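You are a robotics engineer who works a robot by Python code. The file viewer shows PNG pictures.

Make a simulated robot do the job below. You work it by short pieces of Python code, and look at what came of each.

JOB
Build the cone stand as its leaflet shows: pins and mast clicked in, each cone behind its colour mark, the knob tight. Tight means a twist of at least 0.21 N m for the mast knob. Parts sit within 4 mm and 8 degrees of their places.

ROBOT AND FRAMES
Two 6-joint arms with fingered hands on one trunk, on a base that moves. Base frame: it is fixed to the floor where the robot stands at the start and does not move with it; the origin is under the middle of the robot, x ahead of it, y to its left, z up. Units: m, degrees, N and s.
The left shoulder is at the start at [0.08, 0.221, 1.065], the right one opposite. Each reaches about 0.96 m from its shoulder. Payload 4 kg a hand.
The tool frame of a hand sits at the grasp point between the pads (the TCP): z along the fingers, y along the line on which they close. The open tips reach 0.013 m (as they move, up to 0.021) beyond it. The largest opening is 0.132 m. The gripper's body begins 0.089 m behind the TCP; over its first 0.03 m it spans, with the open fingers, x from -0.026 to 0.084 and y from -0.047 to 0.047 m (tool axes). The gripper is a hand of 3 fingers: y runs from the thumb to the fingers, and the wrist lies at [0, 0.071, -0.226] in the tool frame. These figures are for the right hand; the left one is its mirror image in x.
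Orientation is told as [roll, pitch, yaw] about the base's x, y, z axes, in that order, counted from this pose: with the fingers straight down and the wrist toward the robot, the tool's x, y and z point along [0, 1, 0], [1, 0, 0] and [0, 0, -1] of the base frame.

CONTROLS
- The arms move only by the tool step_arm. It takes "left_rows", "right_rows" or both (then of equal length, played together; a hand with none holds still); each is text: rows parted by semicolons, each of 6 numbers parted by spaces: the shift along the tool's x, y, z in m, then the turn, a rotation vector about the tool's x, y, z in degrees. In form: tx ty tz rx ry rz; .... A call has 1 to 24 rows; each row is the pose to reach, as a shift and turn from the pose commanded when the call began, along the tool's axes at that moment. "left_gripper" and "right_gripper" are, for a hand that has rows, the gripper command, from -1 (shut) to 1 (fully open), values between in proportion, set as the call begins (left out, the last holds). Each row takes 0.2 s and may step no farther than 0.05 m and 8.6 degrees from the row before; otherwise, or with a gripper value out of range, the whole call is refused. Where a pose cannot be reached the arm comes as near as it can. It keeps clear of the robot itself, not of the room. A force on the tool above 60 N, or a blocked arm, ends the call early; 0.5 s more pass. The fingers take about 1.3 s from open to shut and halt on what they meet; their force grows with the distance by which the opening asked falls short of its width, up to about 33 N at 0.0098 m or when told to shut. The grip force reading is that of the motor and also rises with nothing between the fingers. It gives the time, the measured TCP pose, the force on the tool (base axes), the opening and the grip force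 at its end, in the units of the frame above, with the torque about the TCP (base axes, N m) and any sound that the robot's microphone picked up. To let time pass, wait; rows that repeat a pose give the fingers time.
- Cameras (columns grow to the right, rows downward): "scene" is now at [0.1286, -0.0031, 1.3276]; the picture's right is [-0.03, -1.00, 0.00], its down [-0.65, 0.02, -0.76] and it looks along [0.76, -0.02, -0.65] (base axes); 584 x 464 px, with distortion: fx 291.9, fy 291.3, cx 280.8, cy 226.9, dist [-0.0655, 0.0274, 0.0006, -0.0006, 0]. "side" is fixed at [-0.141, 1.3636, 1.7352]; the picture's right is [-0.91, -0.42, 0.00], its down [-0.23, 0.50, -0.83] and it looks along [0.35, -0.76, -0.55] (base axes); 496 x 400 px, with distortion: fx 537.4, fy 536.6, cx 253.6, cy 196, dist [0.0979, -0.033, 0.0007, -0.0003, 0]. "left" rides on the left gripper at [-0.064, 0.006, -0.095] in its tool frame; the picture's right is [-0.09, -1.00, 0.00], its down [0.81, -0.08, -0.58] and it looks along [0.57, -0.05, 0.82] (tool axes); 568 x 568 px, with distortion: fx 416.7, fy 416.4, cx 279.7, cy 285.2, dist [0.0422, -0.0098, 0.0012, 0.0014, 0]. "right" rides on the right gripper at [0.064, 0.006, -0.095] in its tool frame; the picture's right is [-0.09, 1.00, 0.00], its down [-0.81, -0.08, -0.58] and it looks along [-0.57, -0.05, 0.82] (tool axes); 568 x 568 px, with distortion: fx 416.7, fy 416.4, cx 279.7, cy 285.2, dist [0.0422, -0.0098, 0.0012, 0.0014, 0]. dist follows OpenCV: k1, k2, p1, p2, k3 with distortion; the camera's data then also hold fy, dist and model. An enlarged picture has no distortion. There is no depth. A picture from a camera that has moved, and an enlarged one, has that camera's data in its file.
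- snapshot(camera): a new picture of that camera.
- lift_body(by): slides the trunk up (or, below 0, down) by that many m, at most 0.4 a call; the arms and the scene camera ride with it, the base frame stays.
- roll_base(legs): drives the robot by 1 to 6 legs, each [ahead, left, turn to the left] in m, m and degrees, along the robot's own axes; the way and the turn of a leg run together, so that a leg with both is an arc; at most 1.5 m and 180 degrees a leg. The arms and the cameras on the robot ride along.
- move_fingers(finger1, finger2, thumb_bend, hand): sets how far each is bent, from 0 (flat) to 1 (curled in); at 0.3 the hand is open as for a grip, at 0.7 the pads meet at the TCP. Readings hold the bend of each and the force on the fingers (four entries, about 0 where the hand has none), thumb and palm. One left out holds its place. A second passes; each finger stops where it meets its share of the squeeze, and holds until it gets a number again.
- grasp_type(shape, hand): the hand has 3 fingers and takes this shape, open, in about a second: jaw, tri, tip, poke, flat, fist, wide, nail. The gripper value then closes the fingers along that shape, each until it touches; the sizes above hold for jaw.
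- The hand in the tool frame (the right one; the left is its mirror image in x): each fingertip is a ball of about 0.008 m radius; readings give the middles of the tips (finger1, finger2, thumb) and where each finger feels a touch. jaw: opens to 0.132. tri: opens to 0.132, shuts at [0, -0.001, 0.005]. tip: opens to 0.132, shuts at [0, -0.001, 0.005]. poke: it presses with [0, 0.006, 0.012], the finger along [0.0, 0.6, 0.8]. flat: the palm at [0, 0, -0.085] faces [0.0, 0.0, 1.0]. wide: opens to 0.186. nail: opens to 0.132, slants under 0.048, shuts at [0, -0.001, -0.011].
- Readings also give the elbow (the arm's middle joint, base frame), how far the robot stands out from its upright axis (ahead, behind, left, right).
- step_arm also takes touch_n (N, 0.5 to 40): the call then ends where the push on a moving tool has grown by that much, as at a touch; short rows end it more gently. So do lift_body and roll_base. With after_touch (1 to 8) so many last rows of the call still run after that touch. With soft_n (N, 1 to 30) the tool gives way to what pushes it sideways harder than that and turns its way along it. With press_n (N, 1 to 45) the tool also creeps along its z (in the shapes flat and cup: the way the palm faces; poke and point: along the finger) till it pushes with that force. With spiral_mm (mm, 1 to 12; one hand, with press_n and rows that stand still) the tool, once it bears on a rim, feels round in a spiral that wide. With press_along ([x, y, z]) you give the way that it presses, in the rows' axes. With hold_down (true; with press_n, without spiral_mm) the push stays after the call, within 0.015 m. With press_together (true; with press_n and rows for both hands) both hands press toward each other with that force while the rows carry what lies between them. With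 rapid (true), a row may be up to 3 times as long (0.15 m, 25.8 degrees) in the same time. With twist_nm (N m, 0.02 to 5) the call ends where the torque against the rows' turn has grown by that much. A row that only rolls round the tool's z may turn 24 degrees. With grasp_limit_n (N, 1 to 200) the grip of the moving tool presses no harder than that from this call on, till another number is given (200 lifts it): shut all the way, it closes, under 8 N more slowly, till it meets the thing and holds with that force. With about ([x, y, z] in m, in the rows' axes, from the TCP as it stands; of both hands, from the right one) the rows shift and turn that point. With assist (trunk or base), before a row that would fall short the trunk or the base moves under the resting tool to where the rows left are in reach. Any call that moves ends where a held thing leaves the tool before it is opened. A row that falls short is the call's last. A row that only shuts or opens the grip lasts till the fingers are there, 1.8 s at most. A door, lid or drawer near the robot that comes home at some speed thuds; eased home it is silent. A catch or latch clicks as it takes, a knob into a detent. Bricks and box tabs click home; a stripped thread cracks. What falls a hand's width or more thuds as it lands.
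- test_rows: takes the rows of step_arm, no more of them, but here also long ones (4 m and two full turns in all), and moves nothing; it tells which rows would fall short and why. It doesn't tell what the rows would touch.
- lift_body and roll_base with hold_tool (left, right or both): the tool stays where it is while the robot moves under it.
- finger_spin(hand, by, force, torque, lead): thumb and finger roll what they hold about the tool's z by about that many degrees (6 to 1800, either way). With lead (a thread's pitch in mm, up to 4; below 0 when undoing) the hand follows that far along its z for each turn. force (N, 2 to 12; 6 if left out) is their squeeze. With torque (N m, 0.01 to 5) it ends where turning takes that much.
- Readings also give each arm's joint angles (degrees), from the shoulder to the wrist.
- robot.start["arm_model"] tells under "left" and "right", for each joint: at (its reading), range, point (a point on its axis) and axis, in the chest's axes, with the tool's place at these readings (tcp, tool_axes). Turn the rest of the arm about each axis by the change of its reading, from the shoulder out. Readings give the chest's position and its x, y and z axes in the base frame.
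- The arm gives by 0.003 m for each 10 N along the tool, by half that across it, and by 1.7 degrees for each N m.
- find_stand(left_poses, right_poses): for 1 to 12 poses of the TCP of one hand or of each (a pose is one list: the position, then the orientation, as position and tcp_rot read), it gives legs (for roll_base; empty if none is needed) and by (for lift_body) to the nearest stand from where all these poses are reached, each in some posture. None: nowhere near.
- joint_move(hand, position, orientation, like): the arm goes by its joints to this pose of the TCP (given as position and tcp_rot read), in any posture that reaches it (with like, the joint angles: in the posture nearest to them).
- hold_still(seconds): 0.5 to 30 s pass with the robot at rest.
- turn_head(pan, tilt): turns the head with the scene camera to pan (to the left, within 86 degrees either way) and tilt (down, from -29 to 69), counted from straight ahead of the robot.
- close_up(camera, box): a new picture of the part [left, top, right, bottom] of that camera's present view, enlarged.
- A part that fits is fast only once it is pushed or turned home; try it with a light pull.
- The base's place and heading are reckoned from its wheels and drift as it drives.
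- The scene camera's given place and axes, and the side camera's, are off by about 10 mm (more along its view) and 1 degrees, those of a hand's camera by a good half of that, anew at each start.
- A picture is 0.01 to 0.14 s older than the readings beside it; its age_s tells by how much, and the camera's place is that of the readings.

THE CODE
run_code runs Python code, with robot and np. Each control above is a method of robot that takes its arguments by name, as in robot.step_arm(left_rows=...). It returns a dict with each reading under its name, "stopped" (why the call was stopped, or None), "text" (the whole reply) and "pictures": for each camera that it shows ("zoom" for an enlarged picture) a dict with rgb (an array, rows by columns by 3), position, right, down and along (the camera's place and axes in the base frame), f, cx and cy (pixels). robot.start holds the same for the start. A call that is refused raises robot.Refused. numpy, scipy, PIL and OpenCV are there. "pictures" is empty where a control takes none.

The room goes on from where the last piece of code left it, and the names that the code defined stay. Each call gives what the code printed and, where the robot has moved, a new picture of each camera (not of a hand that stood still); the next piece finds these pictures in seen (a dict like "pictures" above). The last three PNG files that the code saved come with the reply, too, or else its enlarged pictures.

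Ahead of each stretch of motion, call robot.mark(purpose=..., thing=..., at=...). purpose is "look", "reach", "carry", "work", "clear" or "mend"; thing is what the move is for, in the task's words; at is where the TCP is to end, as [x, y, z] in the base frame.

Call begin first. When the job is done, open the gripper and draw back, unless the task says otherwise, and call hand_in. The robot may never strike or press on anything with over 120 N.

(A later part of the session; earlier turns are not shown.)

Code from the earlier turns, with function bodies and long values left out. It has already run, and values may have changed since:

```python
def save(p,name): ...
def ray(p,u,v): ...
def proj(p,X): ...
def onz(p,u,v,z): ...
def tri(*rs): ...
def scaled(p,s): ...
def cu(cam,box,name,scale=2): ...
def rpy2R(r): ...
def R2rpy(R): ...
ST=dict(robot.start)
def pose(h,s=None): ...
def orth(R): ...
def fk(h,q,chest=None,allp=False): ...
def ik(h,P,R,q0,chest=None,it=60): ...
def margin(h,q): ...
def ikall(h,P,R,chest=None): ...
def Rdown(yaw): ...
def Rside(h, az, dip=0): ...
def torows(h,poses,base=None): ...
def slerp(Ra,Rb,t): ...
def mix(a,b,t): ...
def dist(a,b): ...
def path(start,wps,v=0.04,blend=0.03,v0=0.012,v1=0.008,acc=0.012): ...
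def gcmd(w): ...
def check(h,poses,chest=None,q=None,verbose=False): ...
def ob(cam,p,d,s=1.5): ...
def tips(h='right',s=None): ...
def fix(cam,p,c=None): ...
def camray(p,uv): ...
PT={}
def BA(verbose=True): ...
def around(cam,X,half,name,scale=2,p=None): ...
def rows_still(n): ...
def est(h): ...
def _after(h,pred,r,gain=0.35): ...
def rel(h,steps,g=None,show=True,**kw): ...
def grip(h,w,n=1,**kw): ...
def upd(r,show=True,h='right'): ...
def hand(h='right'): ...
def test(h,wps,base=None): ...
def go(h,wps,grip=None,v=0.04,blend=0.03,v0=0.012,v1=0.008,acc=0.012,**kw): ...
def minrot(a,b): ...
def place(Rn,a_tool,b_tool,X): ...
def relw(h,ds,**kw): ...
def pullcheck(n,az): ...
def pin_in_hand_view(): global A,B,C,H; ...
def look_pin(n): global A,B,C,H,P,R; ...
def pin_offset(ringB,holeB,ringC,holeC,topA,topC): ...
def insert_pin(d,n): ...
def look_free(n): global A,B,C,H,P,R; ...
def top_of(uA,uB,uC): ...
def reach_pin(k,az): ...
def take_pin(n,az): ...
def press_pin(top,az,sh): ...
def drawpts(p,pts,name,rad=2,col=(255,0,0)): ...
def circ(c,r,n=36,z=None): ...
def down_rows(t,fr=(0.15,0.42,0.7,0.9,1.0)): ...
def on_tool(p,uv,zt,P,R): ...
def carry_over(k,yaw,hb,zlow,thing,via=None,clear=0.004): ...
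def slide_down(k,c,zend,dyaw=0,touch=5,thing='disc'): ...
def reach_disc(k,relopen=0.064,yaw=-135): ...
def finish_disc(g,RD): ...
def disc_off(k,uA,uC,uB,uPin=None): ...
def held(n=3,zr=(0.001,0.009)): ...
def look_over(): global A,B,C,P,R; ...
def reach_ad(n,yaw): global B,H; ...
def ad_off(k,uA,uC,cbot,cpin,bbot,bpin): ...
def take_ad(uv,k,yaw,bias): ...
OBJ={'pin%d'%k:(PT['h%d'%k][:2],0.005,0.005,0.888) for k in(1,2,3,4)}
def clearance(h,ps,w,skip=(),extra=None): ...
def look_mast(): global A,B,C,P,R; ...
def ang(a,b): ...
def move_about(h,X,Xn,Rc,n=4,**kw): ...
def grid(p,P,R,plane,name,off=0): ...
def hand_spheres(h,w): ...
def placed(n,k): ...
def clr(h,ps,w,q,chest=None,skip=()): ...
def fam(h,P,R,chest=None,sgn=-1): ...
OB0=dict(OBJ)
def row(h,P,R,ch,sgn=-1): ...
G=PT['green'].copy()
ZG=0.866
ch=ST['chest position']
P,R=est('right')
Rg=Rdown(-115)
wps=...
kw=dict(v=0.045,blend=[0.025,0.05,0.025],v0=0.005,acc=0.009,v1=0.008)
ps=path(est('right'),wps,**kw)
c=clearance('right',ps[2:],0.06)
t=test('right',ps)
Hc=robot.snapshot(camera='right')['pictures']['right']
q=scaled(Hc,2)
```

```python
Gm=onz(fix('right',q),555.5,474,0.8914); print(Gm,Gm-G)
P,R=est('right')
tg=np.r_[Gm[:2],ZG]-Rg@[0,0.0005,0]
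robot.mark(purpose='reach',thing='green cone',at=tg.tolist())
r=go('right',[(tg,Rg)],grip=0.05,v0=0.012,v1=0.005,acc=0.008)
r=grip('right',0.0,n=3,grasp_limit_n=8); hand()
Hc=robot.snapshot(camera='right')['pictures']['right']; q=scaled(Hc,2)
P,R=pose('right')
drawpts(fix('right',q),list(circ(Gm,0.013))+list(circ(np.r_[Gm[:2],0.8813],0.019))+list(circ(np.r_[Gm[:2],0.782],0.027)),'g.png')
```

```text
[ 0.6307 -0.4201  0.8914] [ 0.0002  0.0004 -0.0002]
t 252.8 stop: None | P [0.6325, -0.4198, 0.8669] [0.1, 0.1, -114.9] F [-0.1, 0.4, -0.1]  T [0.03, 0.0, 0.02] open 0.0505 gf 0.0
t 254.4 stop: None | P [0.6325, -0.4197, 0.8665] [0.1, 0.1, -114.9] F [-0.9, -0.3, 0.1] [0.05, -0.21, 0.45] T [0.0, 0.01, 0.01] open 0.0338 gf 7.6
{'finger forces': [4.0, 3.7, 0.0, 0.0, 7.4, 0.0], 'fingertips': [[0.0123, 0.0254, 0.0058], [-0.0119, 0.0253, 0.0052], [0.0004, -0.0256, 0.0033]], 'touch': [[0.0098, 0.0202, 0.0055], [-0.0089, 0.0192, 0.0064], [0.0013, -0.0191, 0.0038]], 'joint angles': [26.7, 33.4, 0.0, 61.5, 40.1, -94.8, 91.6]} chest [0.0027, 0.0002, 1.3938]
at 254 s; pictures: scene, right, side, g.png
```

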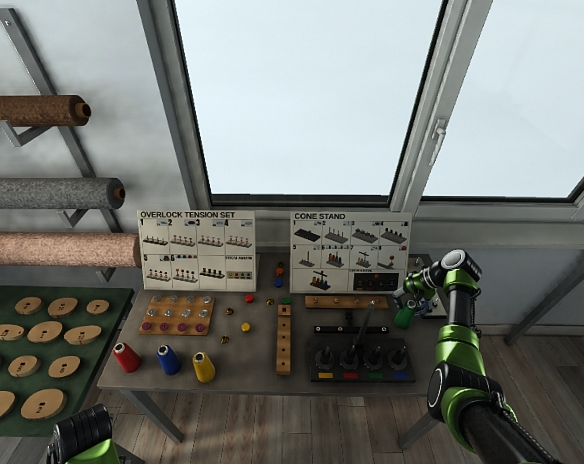

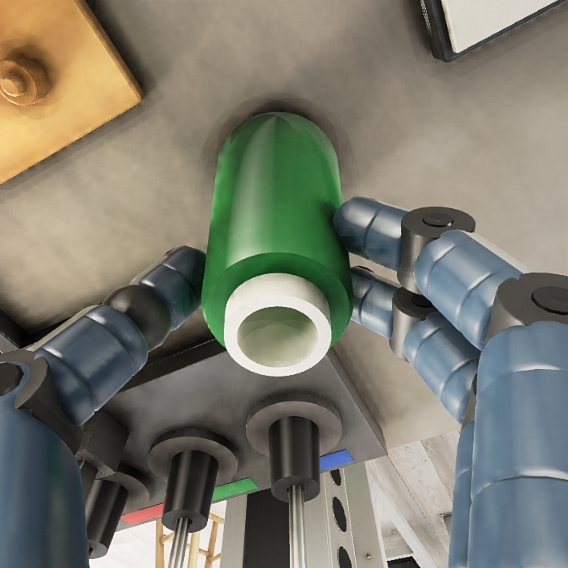

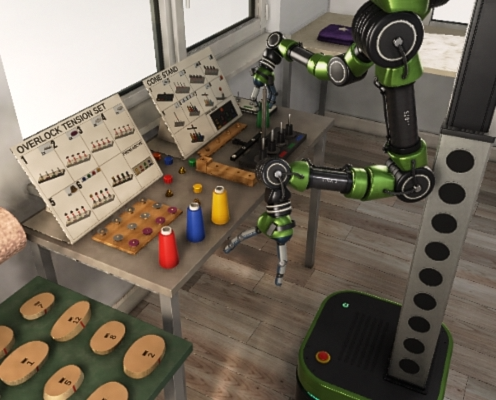

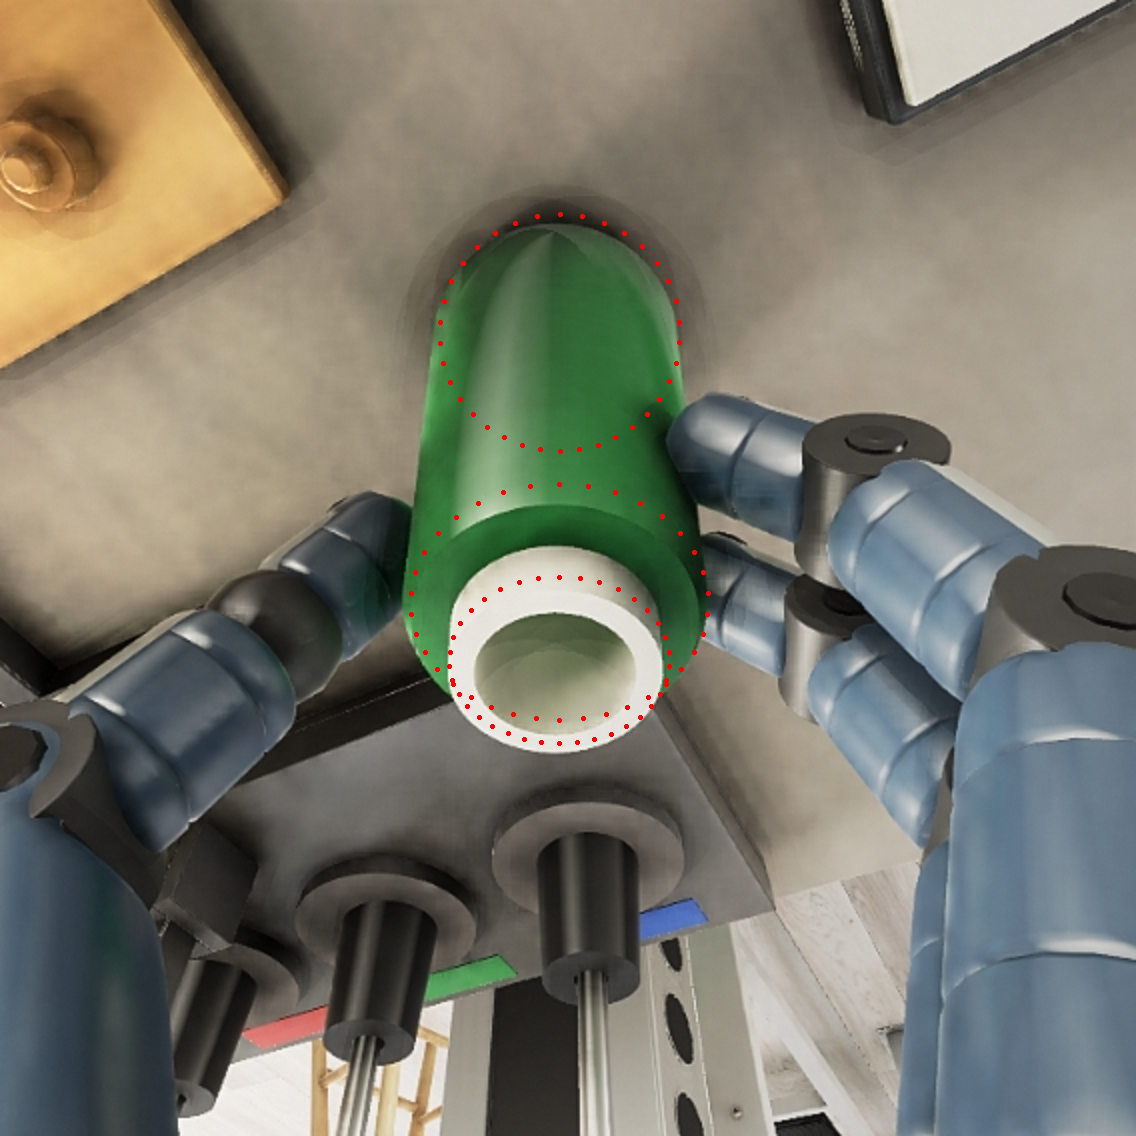

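```python
held()
P,R=pose('right'); print('top in tool',on_tool(fix('right',q),(555,666),P[2]-0.8914,P,R))
zb=P[2]-0.782
def cone_sph(zb): return np.array([[0,0,zb-0.005,0.005]]+[[0.023*np.cos(a),0.023*np.sin(a),zb-0.004,0.004] for a in np.linspace(0,6.28,16)]+[[0,0,zb-d,0.027-0.08*d] for d in (0.03,0.045,0.06,0.075)])
Rp=Rdown(-119); hov=np.r_[PT['h3'][:2],0.8873+0.006+zb]
P,R=est('right')
wps=[(P+[0,0,0.06],R),(np.array([0.535,-0.35,hov[2]+0.006]),slerp(R,Rp,0.7)),(hov+[0,0,0.003],Rp),(hov,Rp)]
kw=dict(v=0.04,blend=[0.04,0.04,0.003],v0=0.006,acc=0.009,v1=0.004)
ps=path(est('right'),wps,**kw); c=clearance('right',ps,0.034,skip=('green',),extra=cone_sph(zb)); t=test('right',ps); print(len(ps),c,check('right',ps),t)
assert 'every row' in t and min(v[0] for v in c.values())>0.004
robot.mark(purpose='carry',thing='green cone',at=[hov[0],hov[1],0.8072+zb])
r=go('right',wps,**kw); hand()
def cone_pts(P,R,zb,c=(0,0)):
    return [P+R@[c[0]+rr*np.cos(a),c[1]+rr*np.sin(a),zz] for rr,zz in((0.0265,zb),(0.013,zb-0.1094)) for a in np.linspace(0,6.28,30)]
P,R=pose('right')
A=around('scene',hov-[0,0,0.085],42,'a.png'); drawpts(fix('scene',A),cone_pts(P,R,zb)+[PT['T3']]+list(circ(np.r_[PT['h3'][:2],0.840],0.0133,16)),'a.png')
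C=around('side',hov-[0,0,0.085],42,'c.png'); drawpts(fix('side',C),cone_pts(P,R,zb)+[PT['T3']]+list(circ(np.r_[PT['h3'][:2],0.840],0.0133,16)),'c.png')
```

```text
top in tool [-0.0013  0.0006 -0.0249]
11 {'pin3': (0.0053, 10, 50), 'pin4': (0.0133, 6, 56), 'mast': (0.0051, 8, 32)} {'n': 11, 'margin': 2, 'err': np.float64(0.0), 'jump': 11, 'q': array([  18.,   10.,    0.,  116.,   42., -111.,  122.])} every row is in reach
t 257.1 stop: None | P [0.5004, -0.2796, 0.9781] [0.2, -0.2, -118.7] F [0.3, 0.3, -1.3]  T [-0.01, -0.01, 0.03] open 0.0337 gf 8.0
{'finger forces': [4.0, 3.7, 0.0, 0.1, 7.2, 0.0], 'fingertips': [[0.0123, 0.0254, 0.0058], [-0.0119, 0.0253, 0.0052], [0.0004, -0.0256, 0.0033]], 'touch': [[0.0095, 0.0197, 0.0062], [-0.0086, 0.0195, 0.0064], [0.0009, -0.019, 0.0037]], 'joint angles': [17.3, 10.2, 0.0, 116.2, 42.0, -110.5, 122.3]} chest [0.002, -0.0003, 1.3942]
at 257 s; pictures: scene, right, side, a.png, c.png
```

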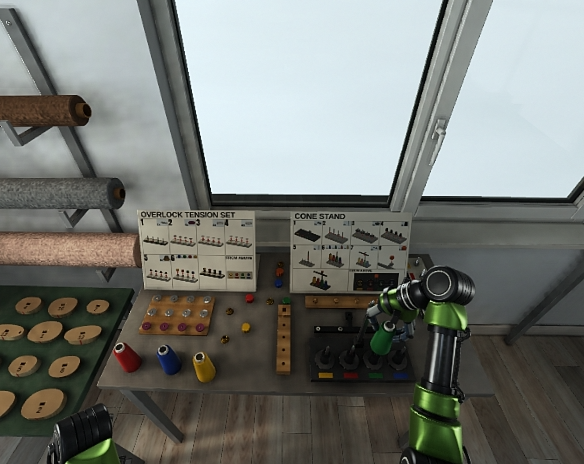

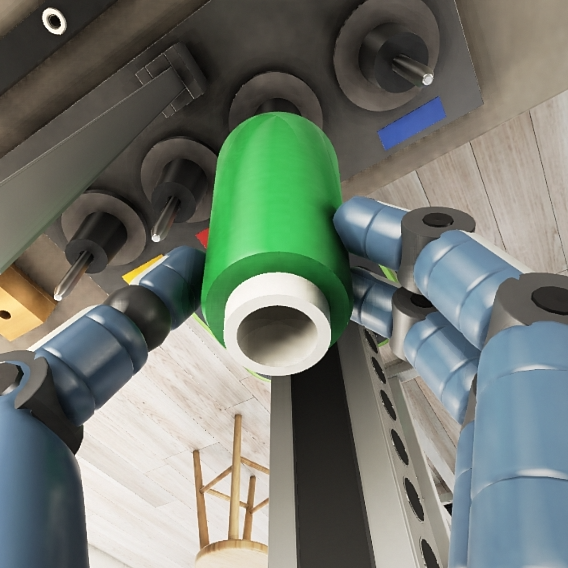

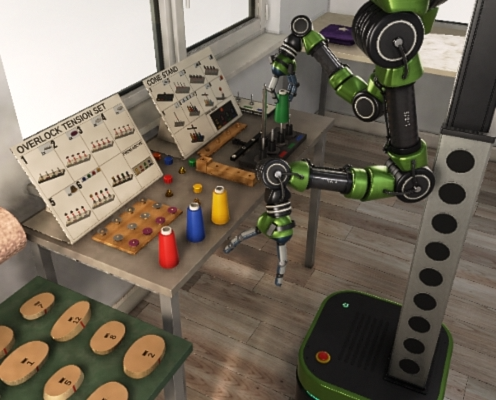

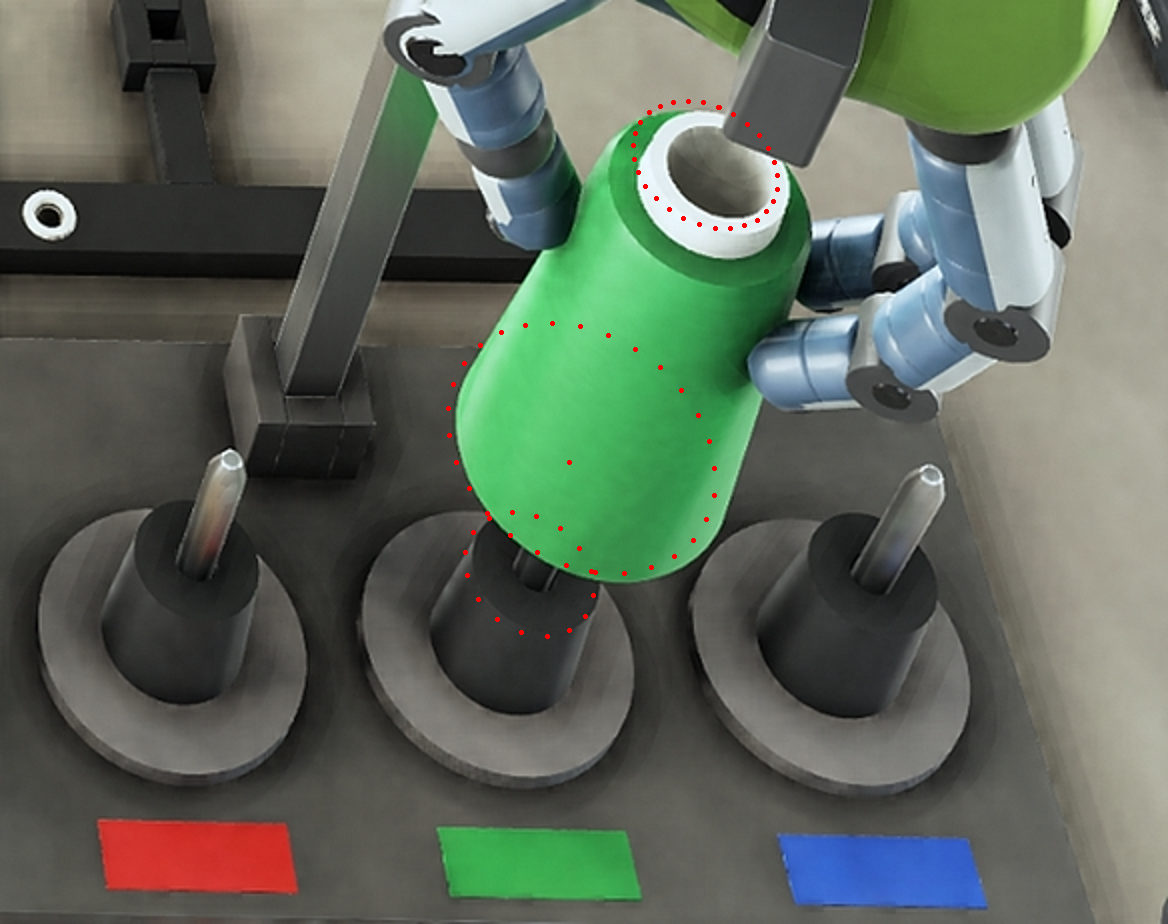

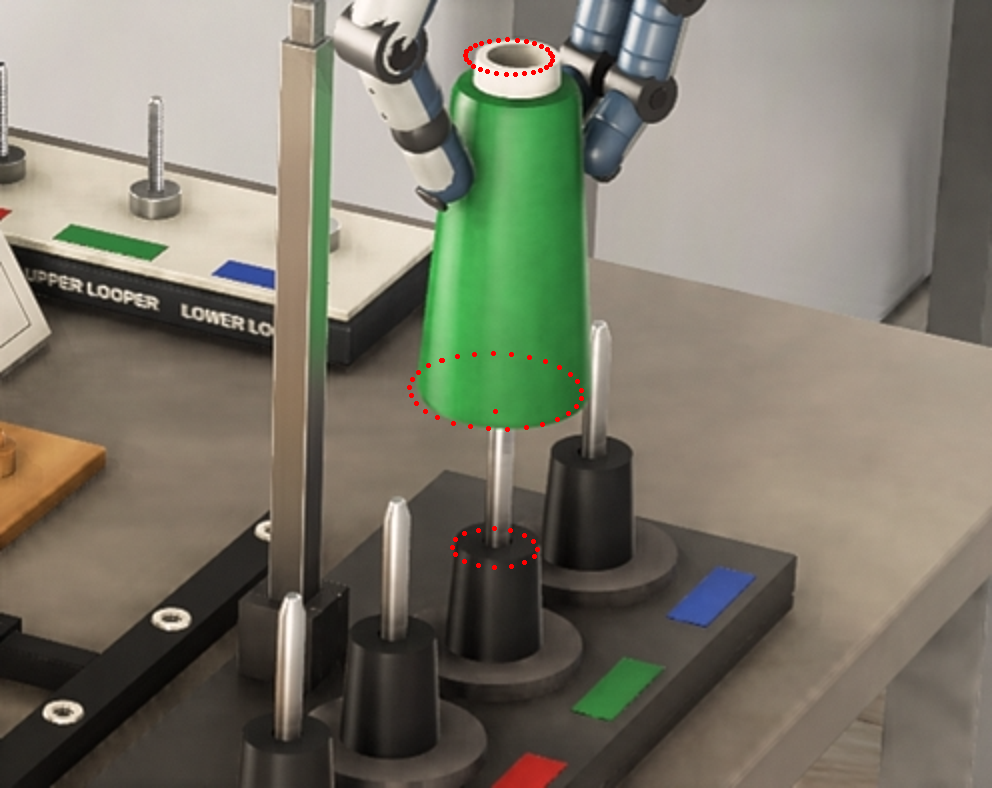

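```python
P,R=est('right'); R1=Rdown(-112)
zend=0.8072+zb-0.003
p1=P+[0,0.001,-0.03]; p2=np.r_[p1[:2],zend]
robot.mark(purpose='carry',thing='green cone',at=p2.tolist())
r=go('right',[(p1,R1),(p2,R1)],v=0.01,v0=0.005,v1=0.003,acc=0.003,blend=0.005,touch_n=4); hand()
P,R=pose('right'); print('bottom z',P[2]-zb)
A=around('scene',P-[0,0,0.04],42,'a.png')
C=around('side',P-[0,0,0.04],42,'c.png')
```

```text
t 261.5 stop: stopped in row 12 (right hand): the force on the tool changed by as much as was asked; the commanded pose now lies on the row's line, as far along as the tool got | P [0.4988, -0.2782, 0.8917] [-0.2, 0.0, -112.2] F [-0.3, 0.6, -0.3]  T [-0.01, -0.01, 0.01] open 0.0345 gf 8.0
    {'stopped in row 12 (right hand)': "the force on the tool changed by as much as was asked; the commanded pose now lies on the row's line, as far along as the tool got"}
{'finger forces': [5.0, 4.0, 0.0, 0.0, 8.9, 0.0], 'fingertips': [[0.0117, 0.025, 0.0051], [-0.0126, 0.0243, 0.0051], [0.0004, -0.0256, 0.0033]], 'touch': [[0.0101, 0.0197, 0.0045], [-0.0088, 0.0195, 0.0051], [0.0013, -0.0188, 0.003]], 'joint angles': [17.5, 6.4, 0.0, 105.8, 41.3, -104.0, 108.2]} chest [0.002, -0.0003, 1.3942]
bottom z 0.8072
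at 261 s; pictures: scene, right, side, a.png, c.png
```

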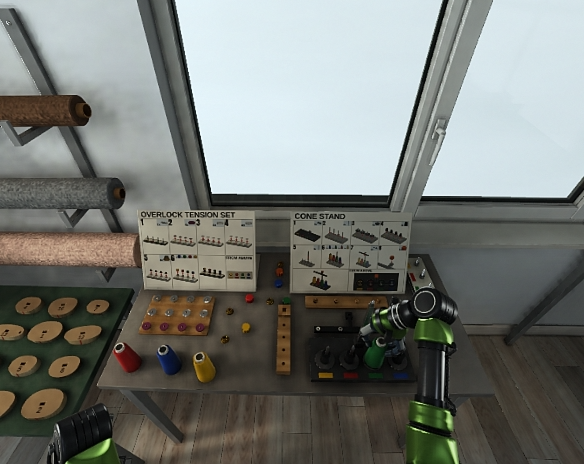

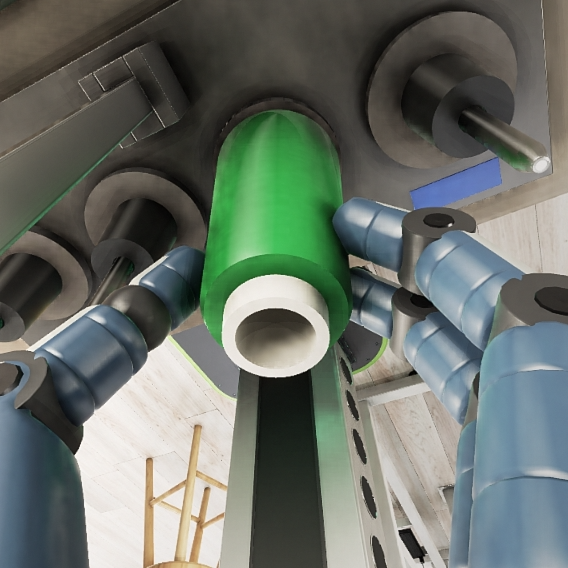

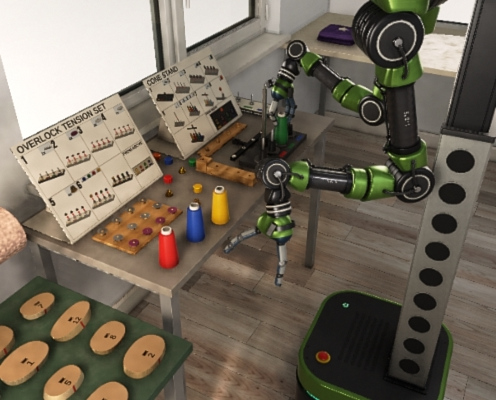

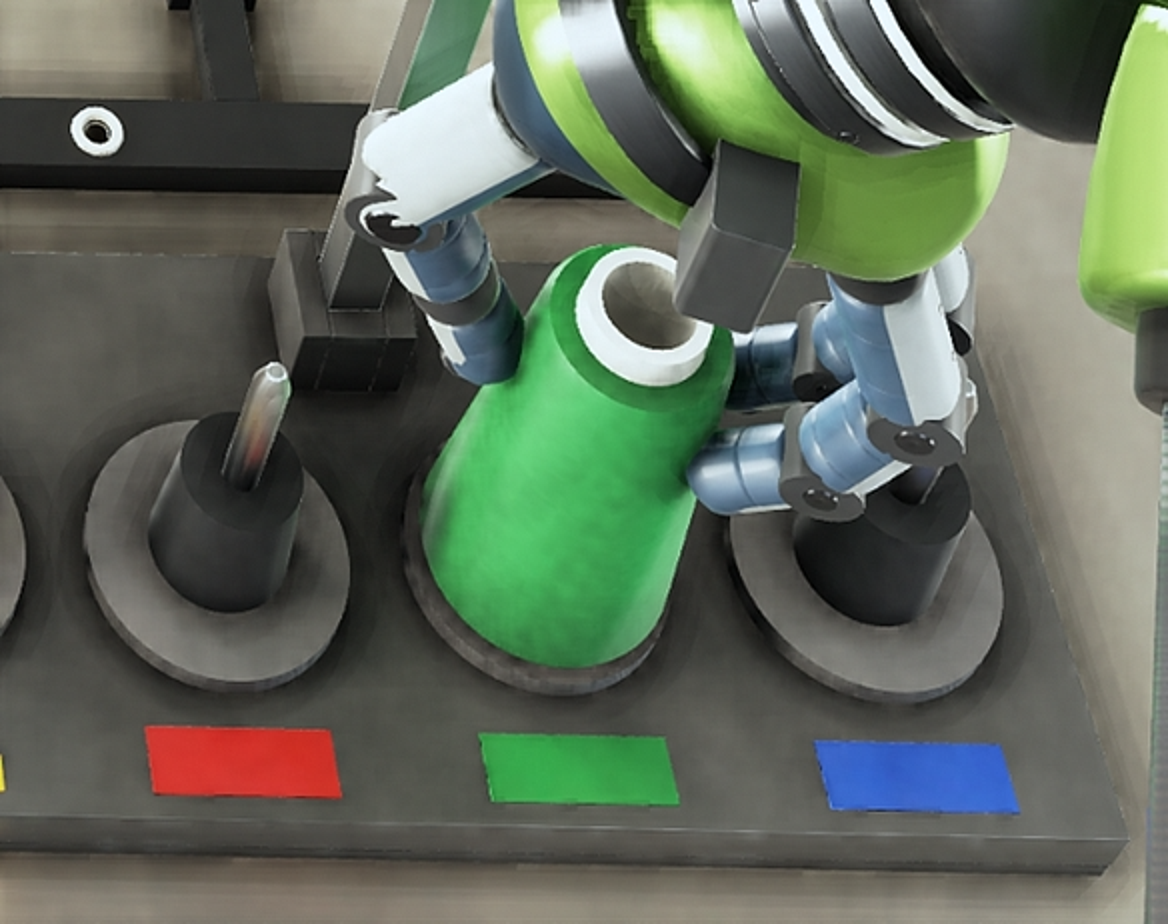

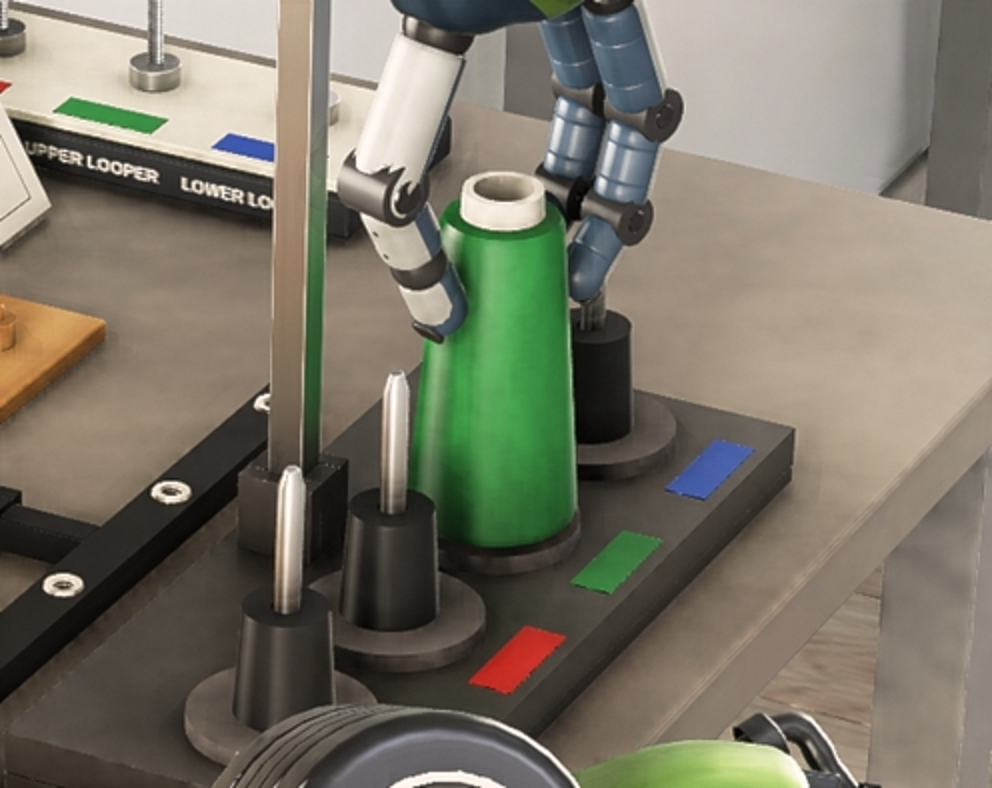

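```python
placed('green',3); OBJ.pop('pin3',None)
P,R=est('right'); B=PT['bcone']; Rb=Rdown(-98)
wps=[(P+[-0.002,0,0.058],Rdown(-117)),(np.array([0.48,-0.20,0.957]),Rdown(-124)),(np.array([0.495,0.05,0.965]),Rdown(-112)),(np.r_[B[:2]+[0,-0.01],0.955],Rb),(np.r_[B[:2],0.915],Rb)]
kw=dict(v=0.048,blend=[0.018,0.05,0.08,0.03],v0=0.008,acc=0.012,v1=0.008)
ps=path(est('right'),wps,**kw); c=clearance('right',ps,0.054); t=test('right',ps); print(len(ps),c,check('right',ps),t)
assert 'every row' in t and min(v[0] for v in c.values())>0.003
robot.mark(purpose='clear',thing='green cone',at=wps[0][0].tolist())
grip('right',0.054)
robot.mark(purpose='reach',thing='blue cone',at=[B[0],B[1],ZG])
r=go('right',wps,**kw); hand()
def cone_overlay(h,G,name='g.png'):
    q=scaled(robot.snapshot(camera=h)['pictures'][h],2)
    drawpts(fix(h,q),list(circ(G,0.013))+list(circ(np.r_[G[:2],0.8813],0.019))+list(circ(np.r_[G[:2],0.782],0.0265)),name); return q
q=cone_overlay('right',B)
```

```text
18 {'pin2': (0.0248, 0, 25), 'pin4': (0.0224, 0, 1), 'mast': (0.0074, 3, 44), 'green': (0.0079, 0, 0), 'bcone': (0.0172, 17, 24), 'greent': (0.0146, 0, 0)} {'n': 18, 'margin': 8, 'err': np.float64(0.0), 'jump': 10, 'q': array([-48.,  44.,   0.,  51.,  24., -62., 141.])} every row is in reach
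t 262.6 stop: None | P [0.4987, -0.2782, 0.8917] [-0.2, -0.1, -112.2] F [-0.2, 0.1, -0.3] [0.08, -0.07, 0.39] T [0.0, -0.02, -0.01] open 0.0527 gf 0.1
t 267.6 stop: None | P [0.51, 0.3176, 0.9151] [0.1, 0.0, -98.0] F [0.7, -1.3, 0.5]  T [0.01, 0.02, 0.0] open 0.0531 gf 0.2
{'finger forces': [0.1, 0.0, 0.0, 0.0, 0.1, 0.1], 'fingertips': [[0.0122, 0.0339, 0.0053], [-0.012, 0.0341, 0.0061], [-0.0001, -0.036, 0.0033]], 'joint angles': [-48.2, 42.8, 0.0, 53.0, 23.5, -62.9, 141.6]} chest [0.0026, 0.0033, 1.3932]
at 268 s; pictures: scene, right, side, g.png
```

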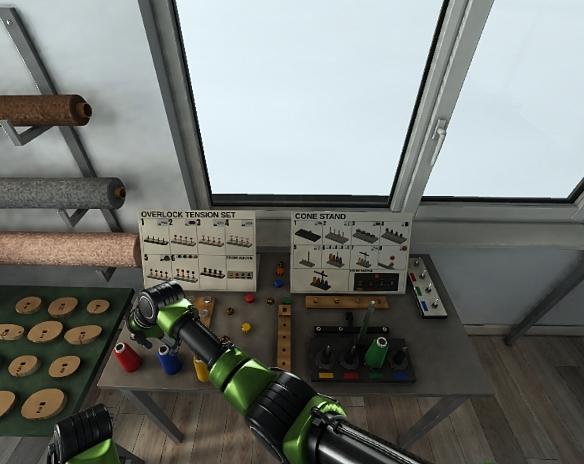

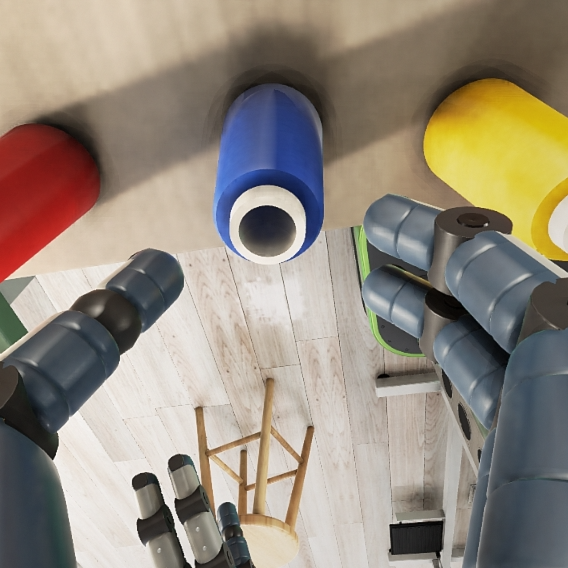

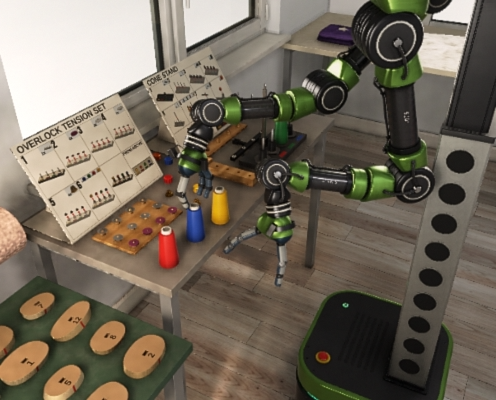

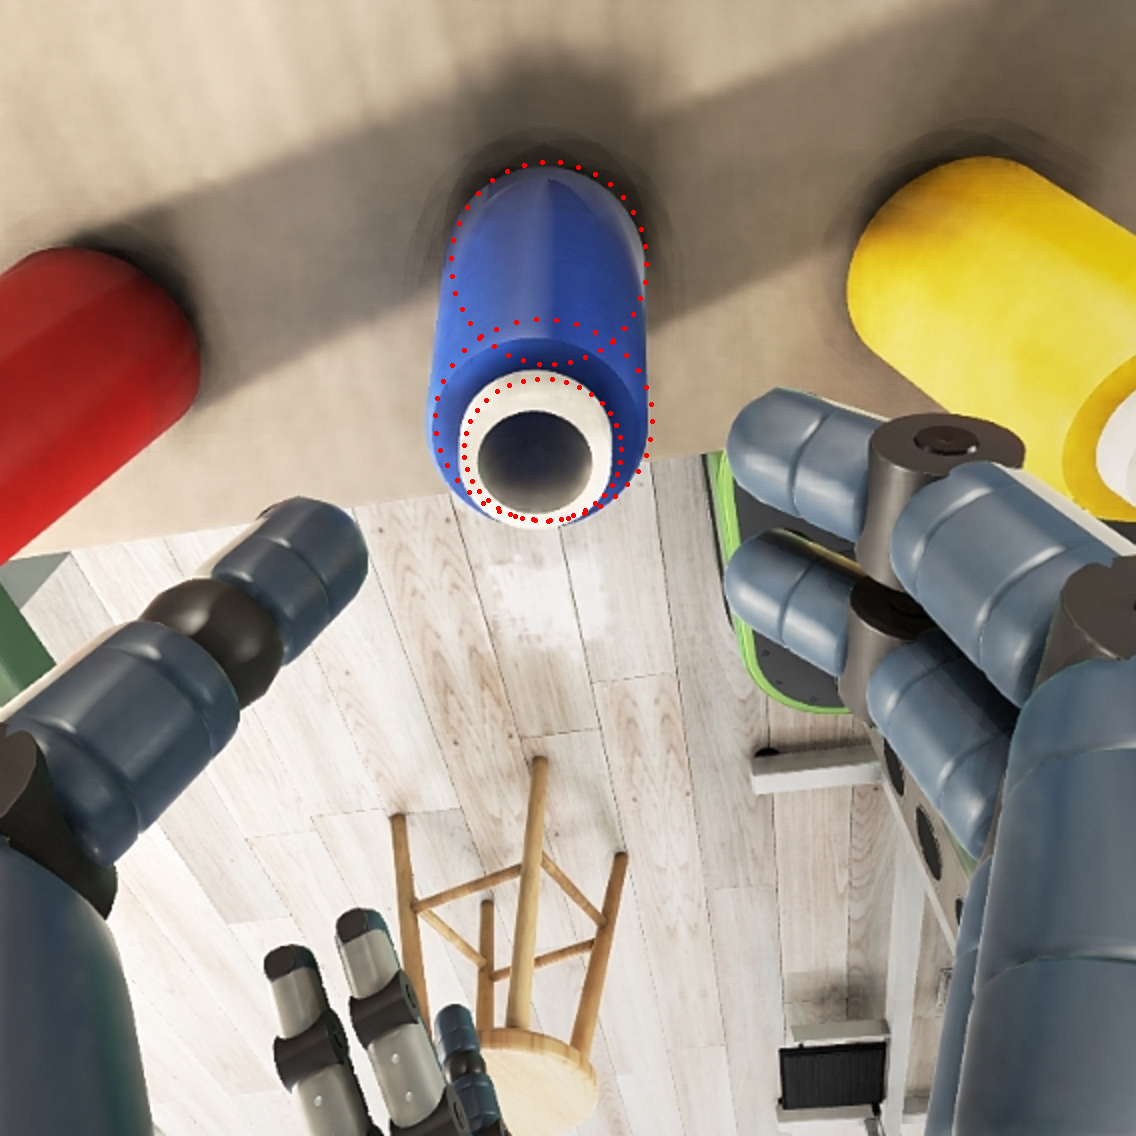

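```python
P,R=pose('right'); Gm=onz(fix('right',q),535.5,460,0.8914); print(Gm,R.T@(Gm-P))
tg=np.r_[Gm[:2],ZG]-Rb@[-0.0005,0.0005,0]
robot.mark(purpose='reach',thing='blue cone',at=tg.tolist())
r=go('right',[(np.r_[tg[:2],0.895],Rb),(tg,Rb)],v0=0.012,v1=0.005,acc=0.008,blend=0.01)
r=grip('right',0.0,n=3,grasp_limit_n=8); hand(); held()
q=cone_overlay('right',Gm)
P,R=pose('right'); zb=P[2]-0.782
Rp=Rdown(-138); hov=np.r_[PT['h4'][:2],0.8873+0.006+zb]
P,R=est('right')
wps=[(P+[0,0,0.132],R),(np.array([0.49,0.1,1.005]),Rdown(-118)),(np.array([0.485,-0.2,1.014]),Rdown(-148)),(np.r_[hov[:2]+[-0.003,-0.002],1.014],Rdown(-148)),(hov,Rp)]
kw=dict(v=0.048,blend=[0.05,0.08,0.05,0.015],v0=0.008,acc=0.012,v1=0.005)
ps=path(est('right'),wps,**kw); c=clearance('right',ps,0.034,skip=('bcone',),extra=cone_sph(zb)); t=test('right',ps[-24:]); print(len(ps),c,check('right',ps),t)
```

```text
[0.5109 0.3205 0.8914] [ 0.0005 -0.003   0.0237]
t 268.9 stop: None | P [0.5101, 0.3208, 0.868] [0.0, 0.0, -98.0] F [0.0, 0.1, -0.9]  T [0.03, 0.0, -0.01] open 0.0531 gf 0.1
t 270.6 stop: None | P [0.5099, 0.3206, 0.8675] [0.1, 0.0, -98.0] F [1.0, 0.2, 0.2] [0.18, -0.3, 0.33] T [-0.03, 0.04, 0.01] open 0.0349 gf 5.5
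{'finger forces': [2.9, 1.9, 0.0, 0.0, 4.8, 0.0], 'fingertips': [[0.0125, 0.0271, 0.0048], [-0.012, 0.0234, 0.0051], [0.0005, -0.0261, 0.0042]], 'touch': [[0.0114, 0.0212, 0.0061], [-0.0087, 0.0186, 0.006], [0.0006, -0.0191, 0.0036]], 'joint angles': [-48.4, 44.8, 0.0, 41.3, 25.9, -54.0, 137.0]} chest [0.0026, 0.0033, 1.3932]
22 {'pin4': (0.0053, 21, 50), 'mast': (0.0114, 16, 29), 'green': (0.0215, 17, 60), 'ycone': (0.0236, 5, 56), 'greent': (0.0115, 16, 51)} {'n': 22, 'margin': 9, 'err': np.float64(0.0), 'jump': 12, 'q': array([  27.,   11.,    0.,  116.,   38., -105.,  129.])} every row is in reach
at 271 s; pictures: scene, right, side, g.png
```

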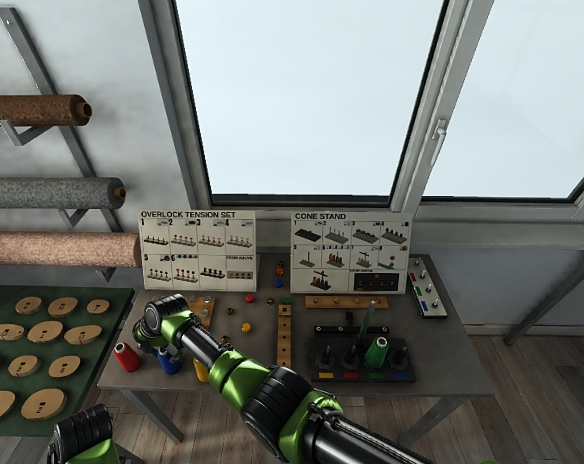

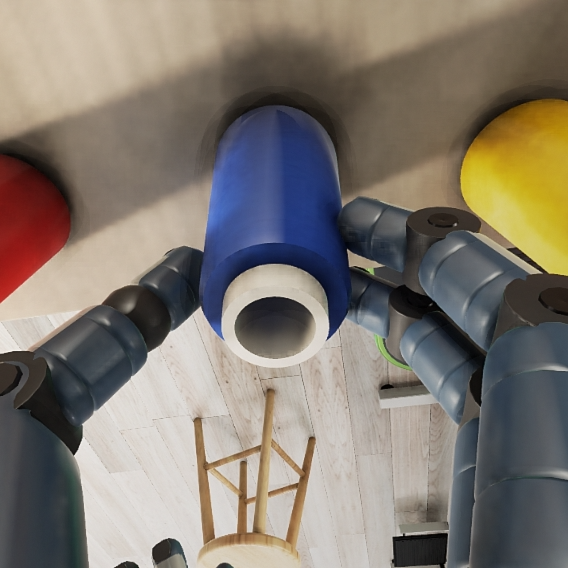

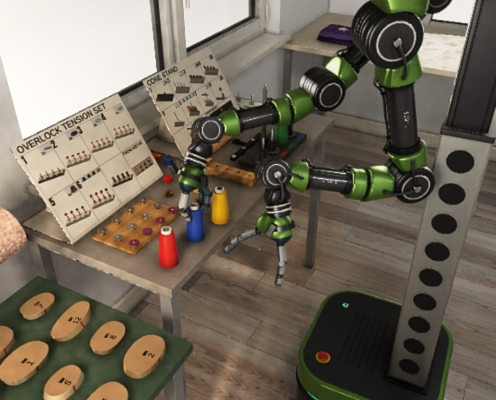

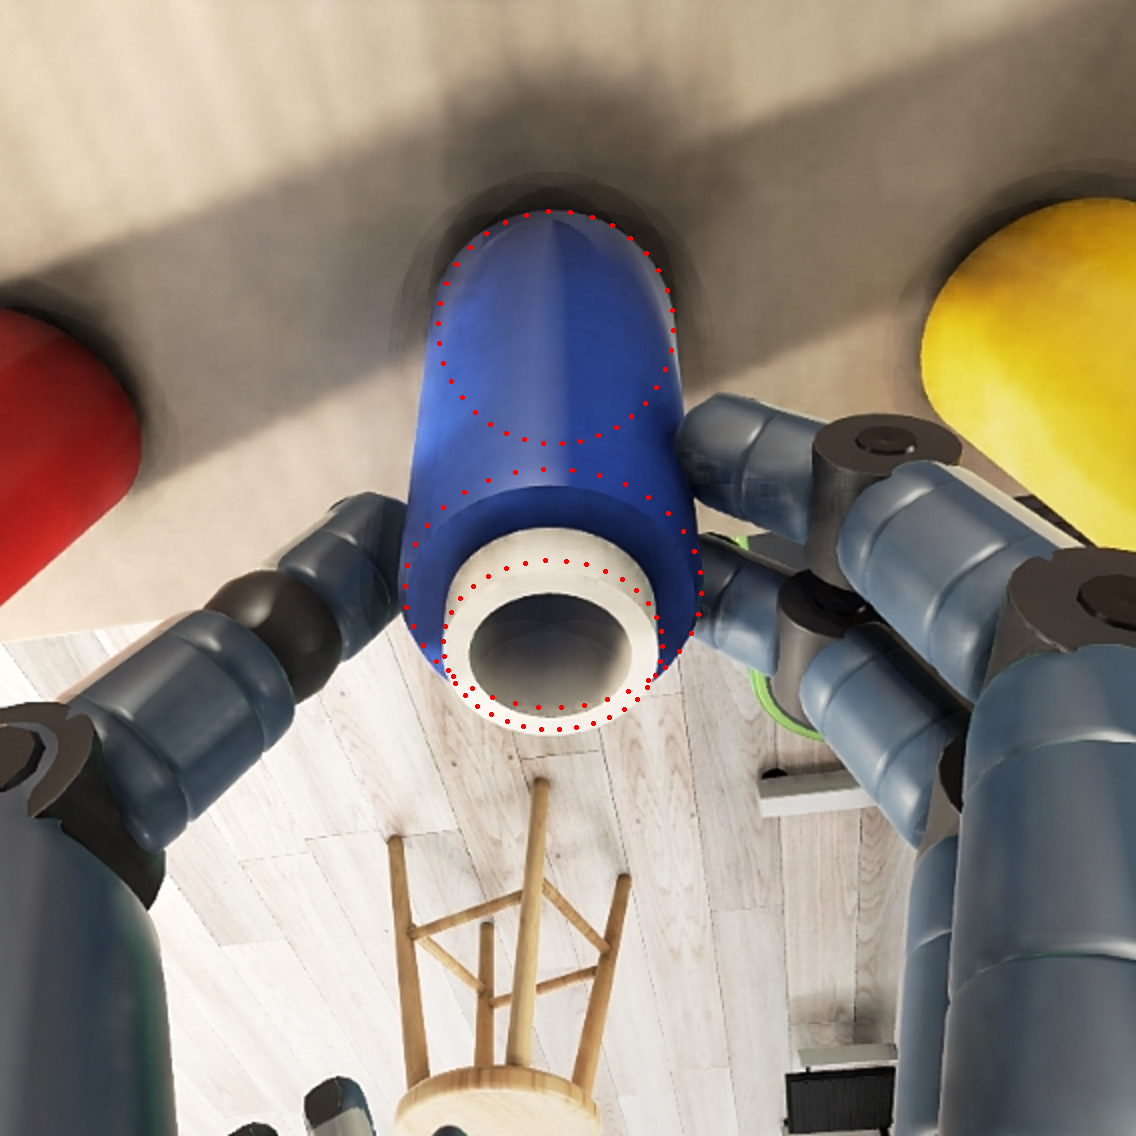

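```python
off=np.array([0.0005,0.0015,0])-Rp@[0.0015,0,0]; off[2]=0
hov=np.r_[PT['h4'][:2],0.8873+0.007+zb]+off
wps=[(P+[0,0,0.132],R),(np.array([0.49,0.1,1.005]),Rdown(-118)),(np.array([0.481,-0.2,1.017]),Rdown(-148)),(np.r_[hov[:2]+[-0.003,-0.002],1.017],Rdown(-148)),(hov,Rp)]
robot.mark(purpose='carry',thing='blue cone',at=[hov[0],hov[1],0.8072+zb])
r=go('right',wps,**kw); hand()
def hover_pics(h,k,zb,c=(0,0)):
    P,R=pose(h); X=np.r_[PT['h%d'%k][:2],0.893]
    pts=cone_pts(P,R,zb,c)+list(circ(np.r_[PT['h%d'%k][:2],0.840],0.0133,16))
    A=around('scene',X,42,'a.png'); drawpts(fix('scene',A),pts,'a.png')
    C=around('side',X,42,'c.png'); drawpts(fix('side',C),pts,'c.png'); return A,C
A,C=hover_pics('right',4,zb)
```

```text
t 276.2 stop: None | P [0.4949, -0.3487, 0.98] [0.1, 0.3, -137.6] F [0.2, 0.0, -0.5]  T [-0.01, 0.01, -0.02] open 0.0339 gf 8.1
{'finger forces': [4.9, 2.3, 0.0, 0.1, 7.5, 0.1], 'fingertips': [[0.0129, 0.0265, 0.0052], [-0.0112, 0.0231, 0.0054], [-0.0002, -0.0252, 0.0036]], 'touch': [[0.011, 0.0204, 0.0053], [-0.0083, 0.0169, 0.0053], [0.0013, -0.0188, 0.004]], 'joint angles': [26.0, 10.2, 0.0, 116.5, 38.5, -105.1, 129.3]} chest [0.0021, -0.0012, 1.3935]
at 276 s; pictures: scene, right, side, a.png, c.png
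```

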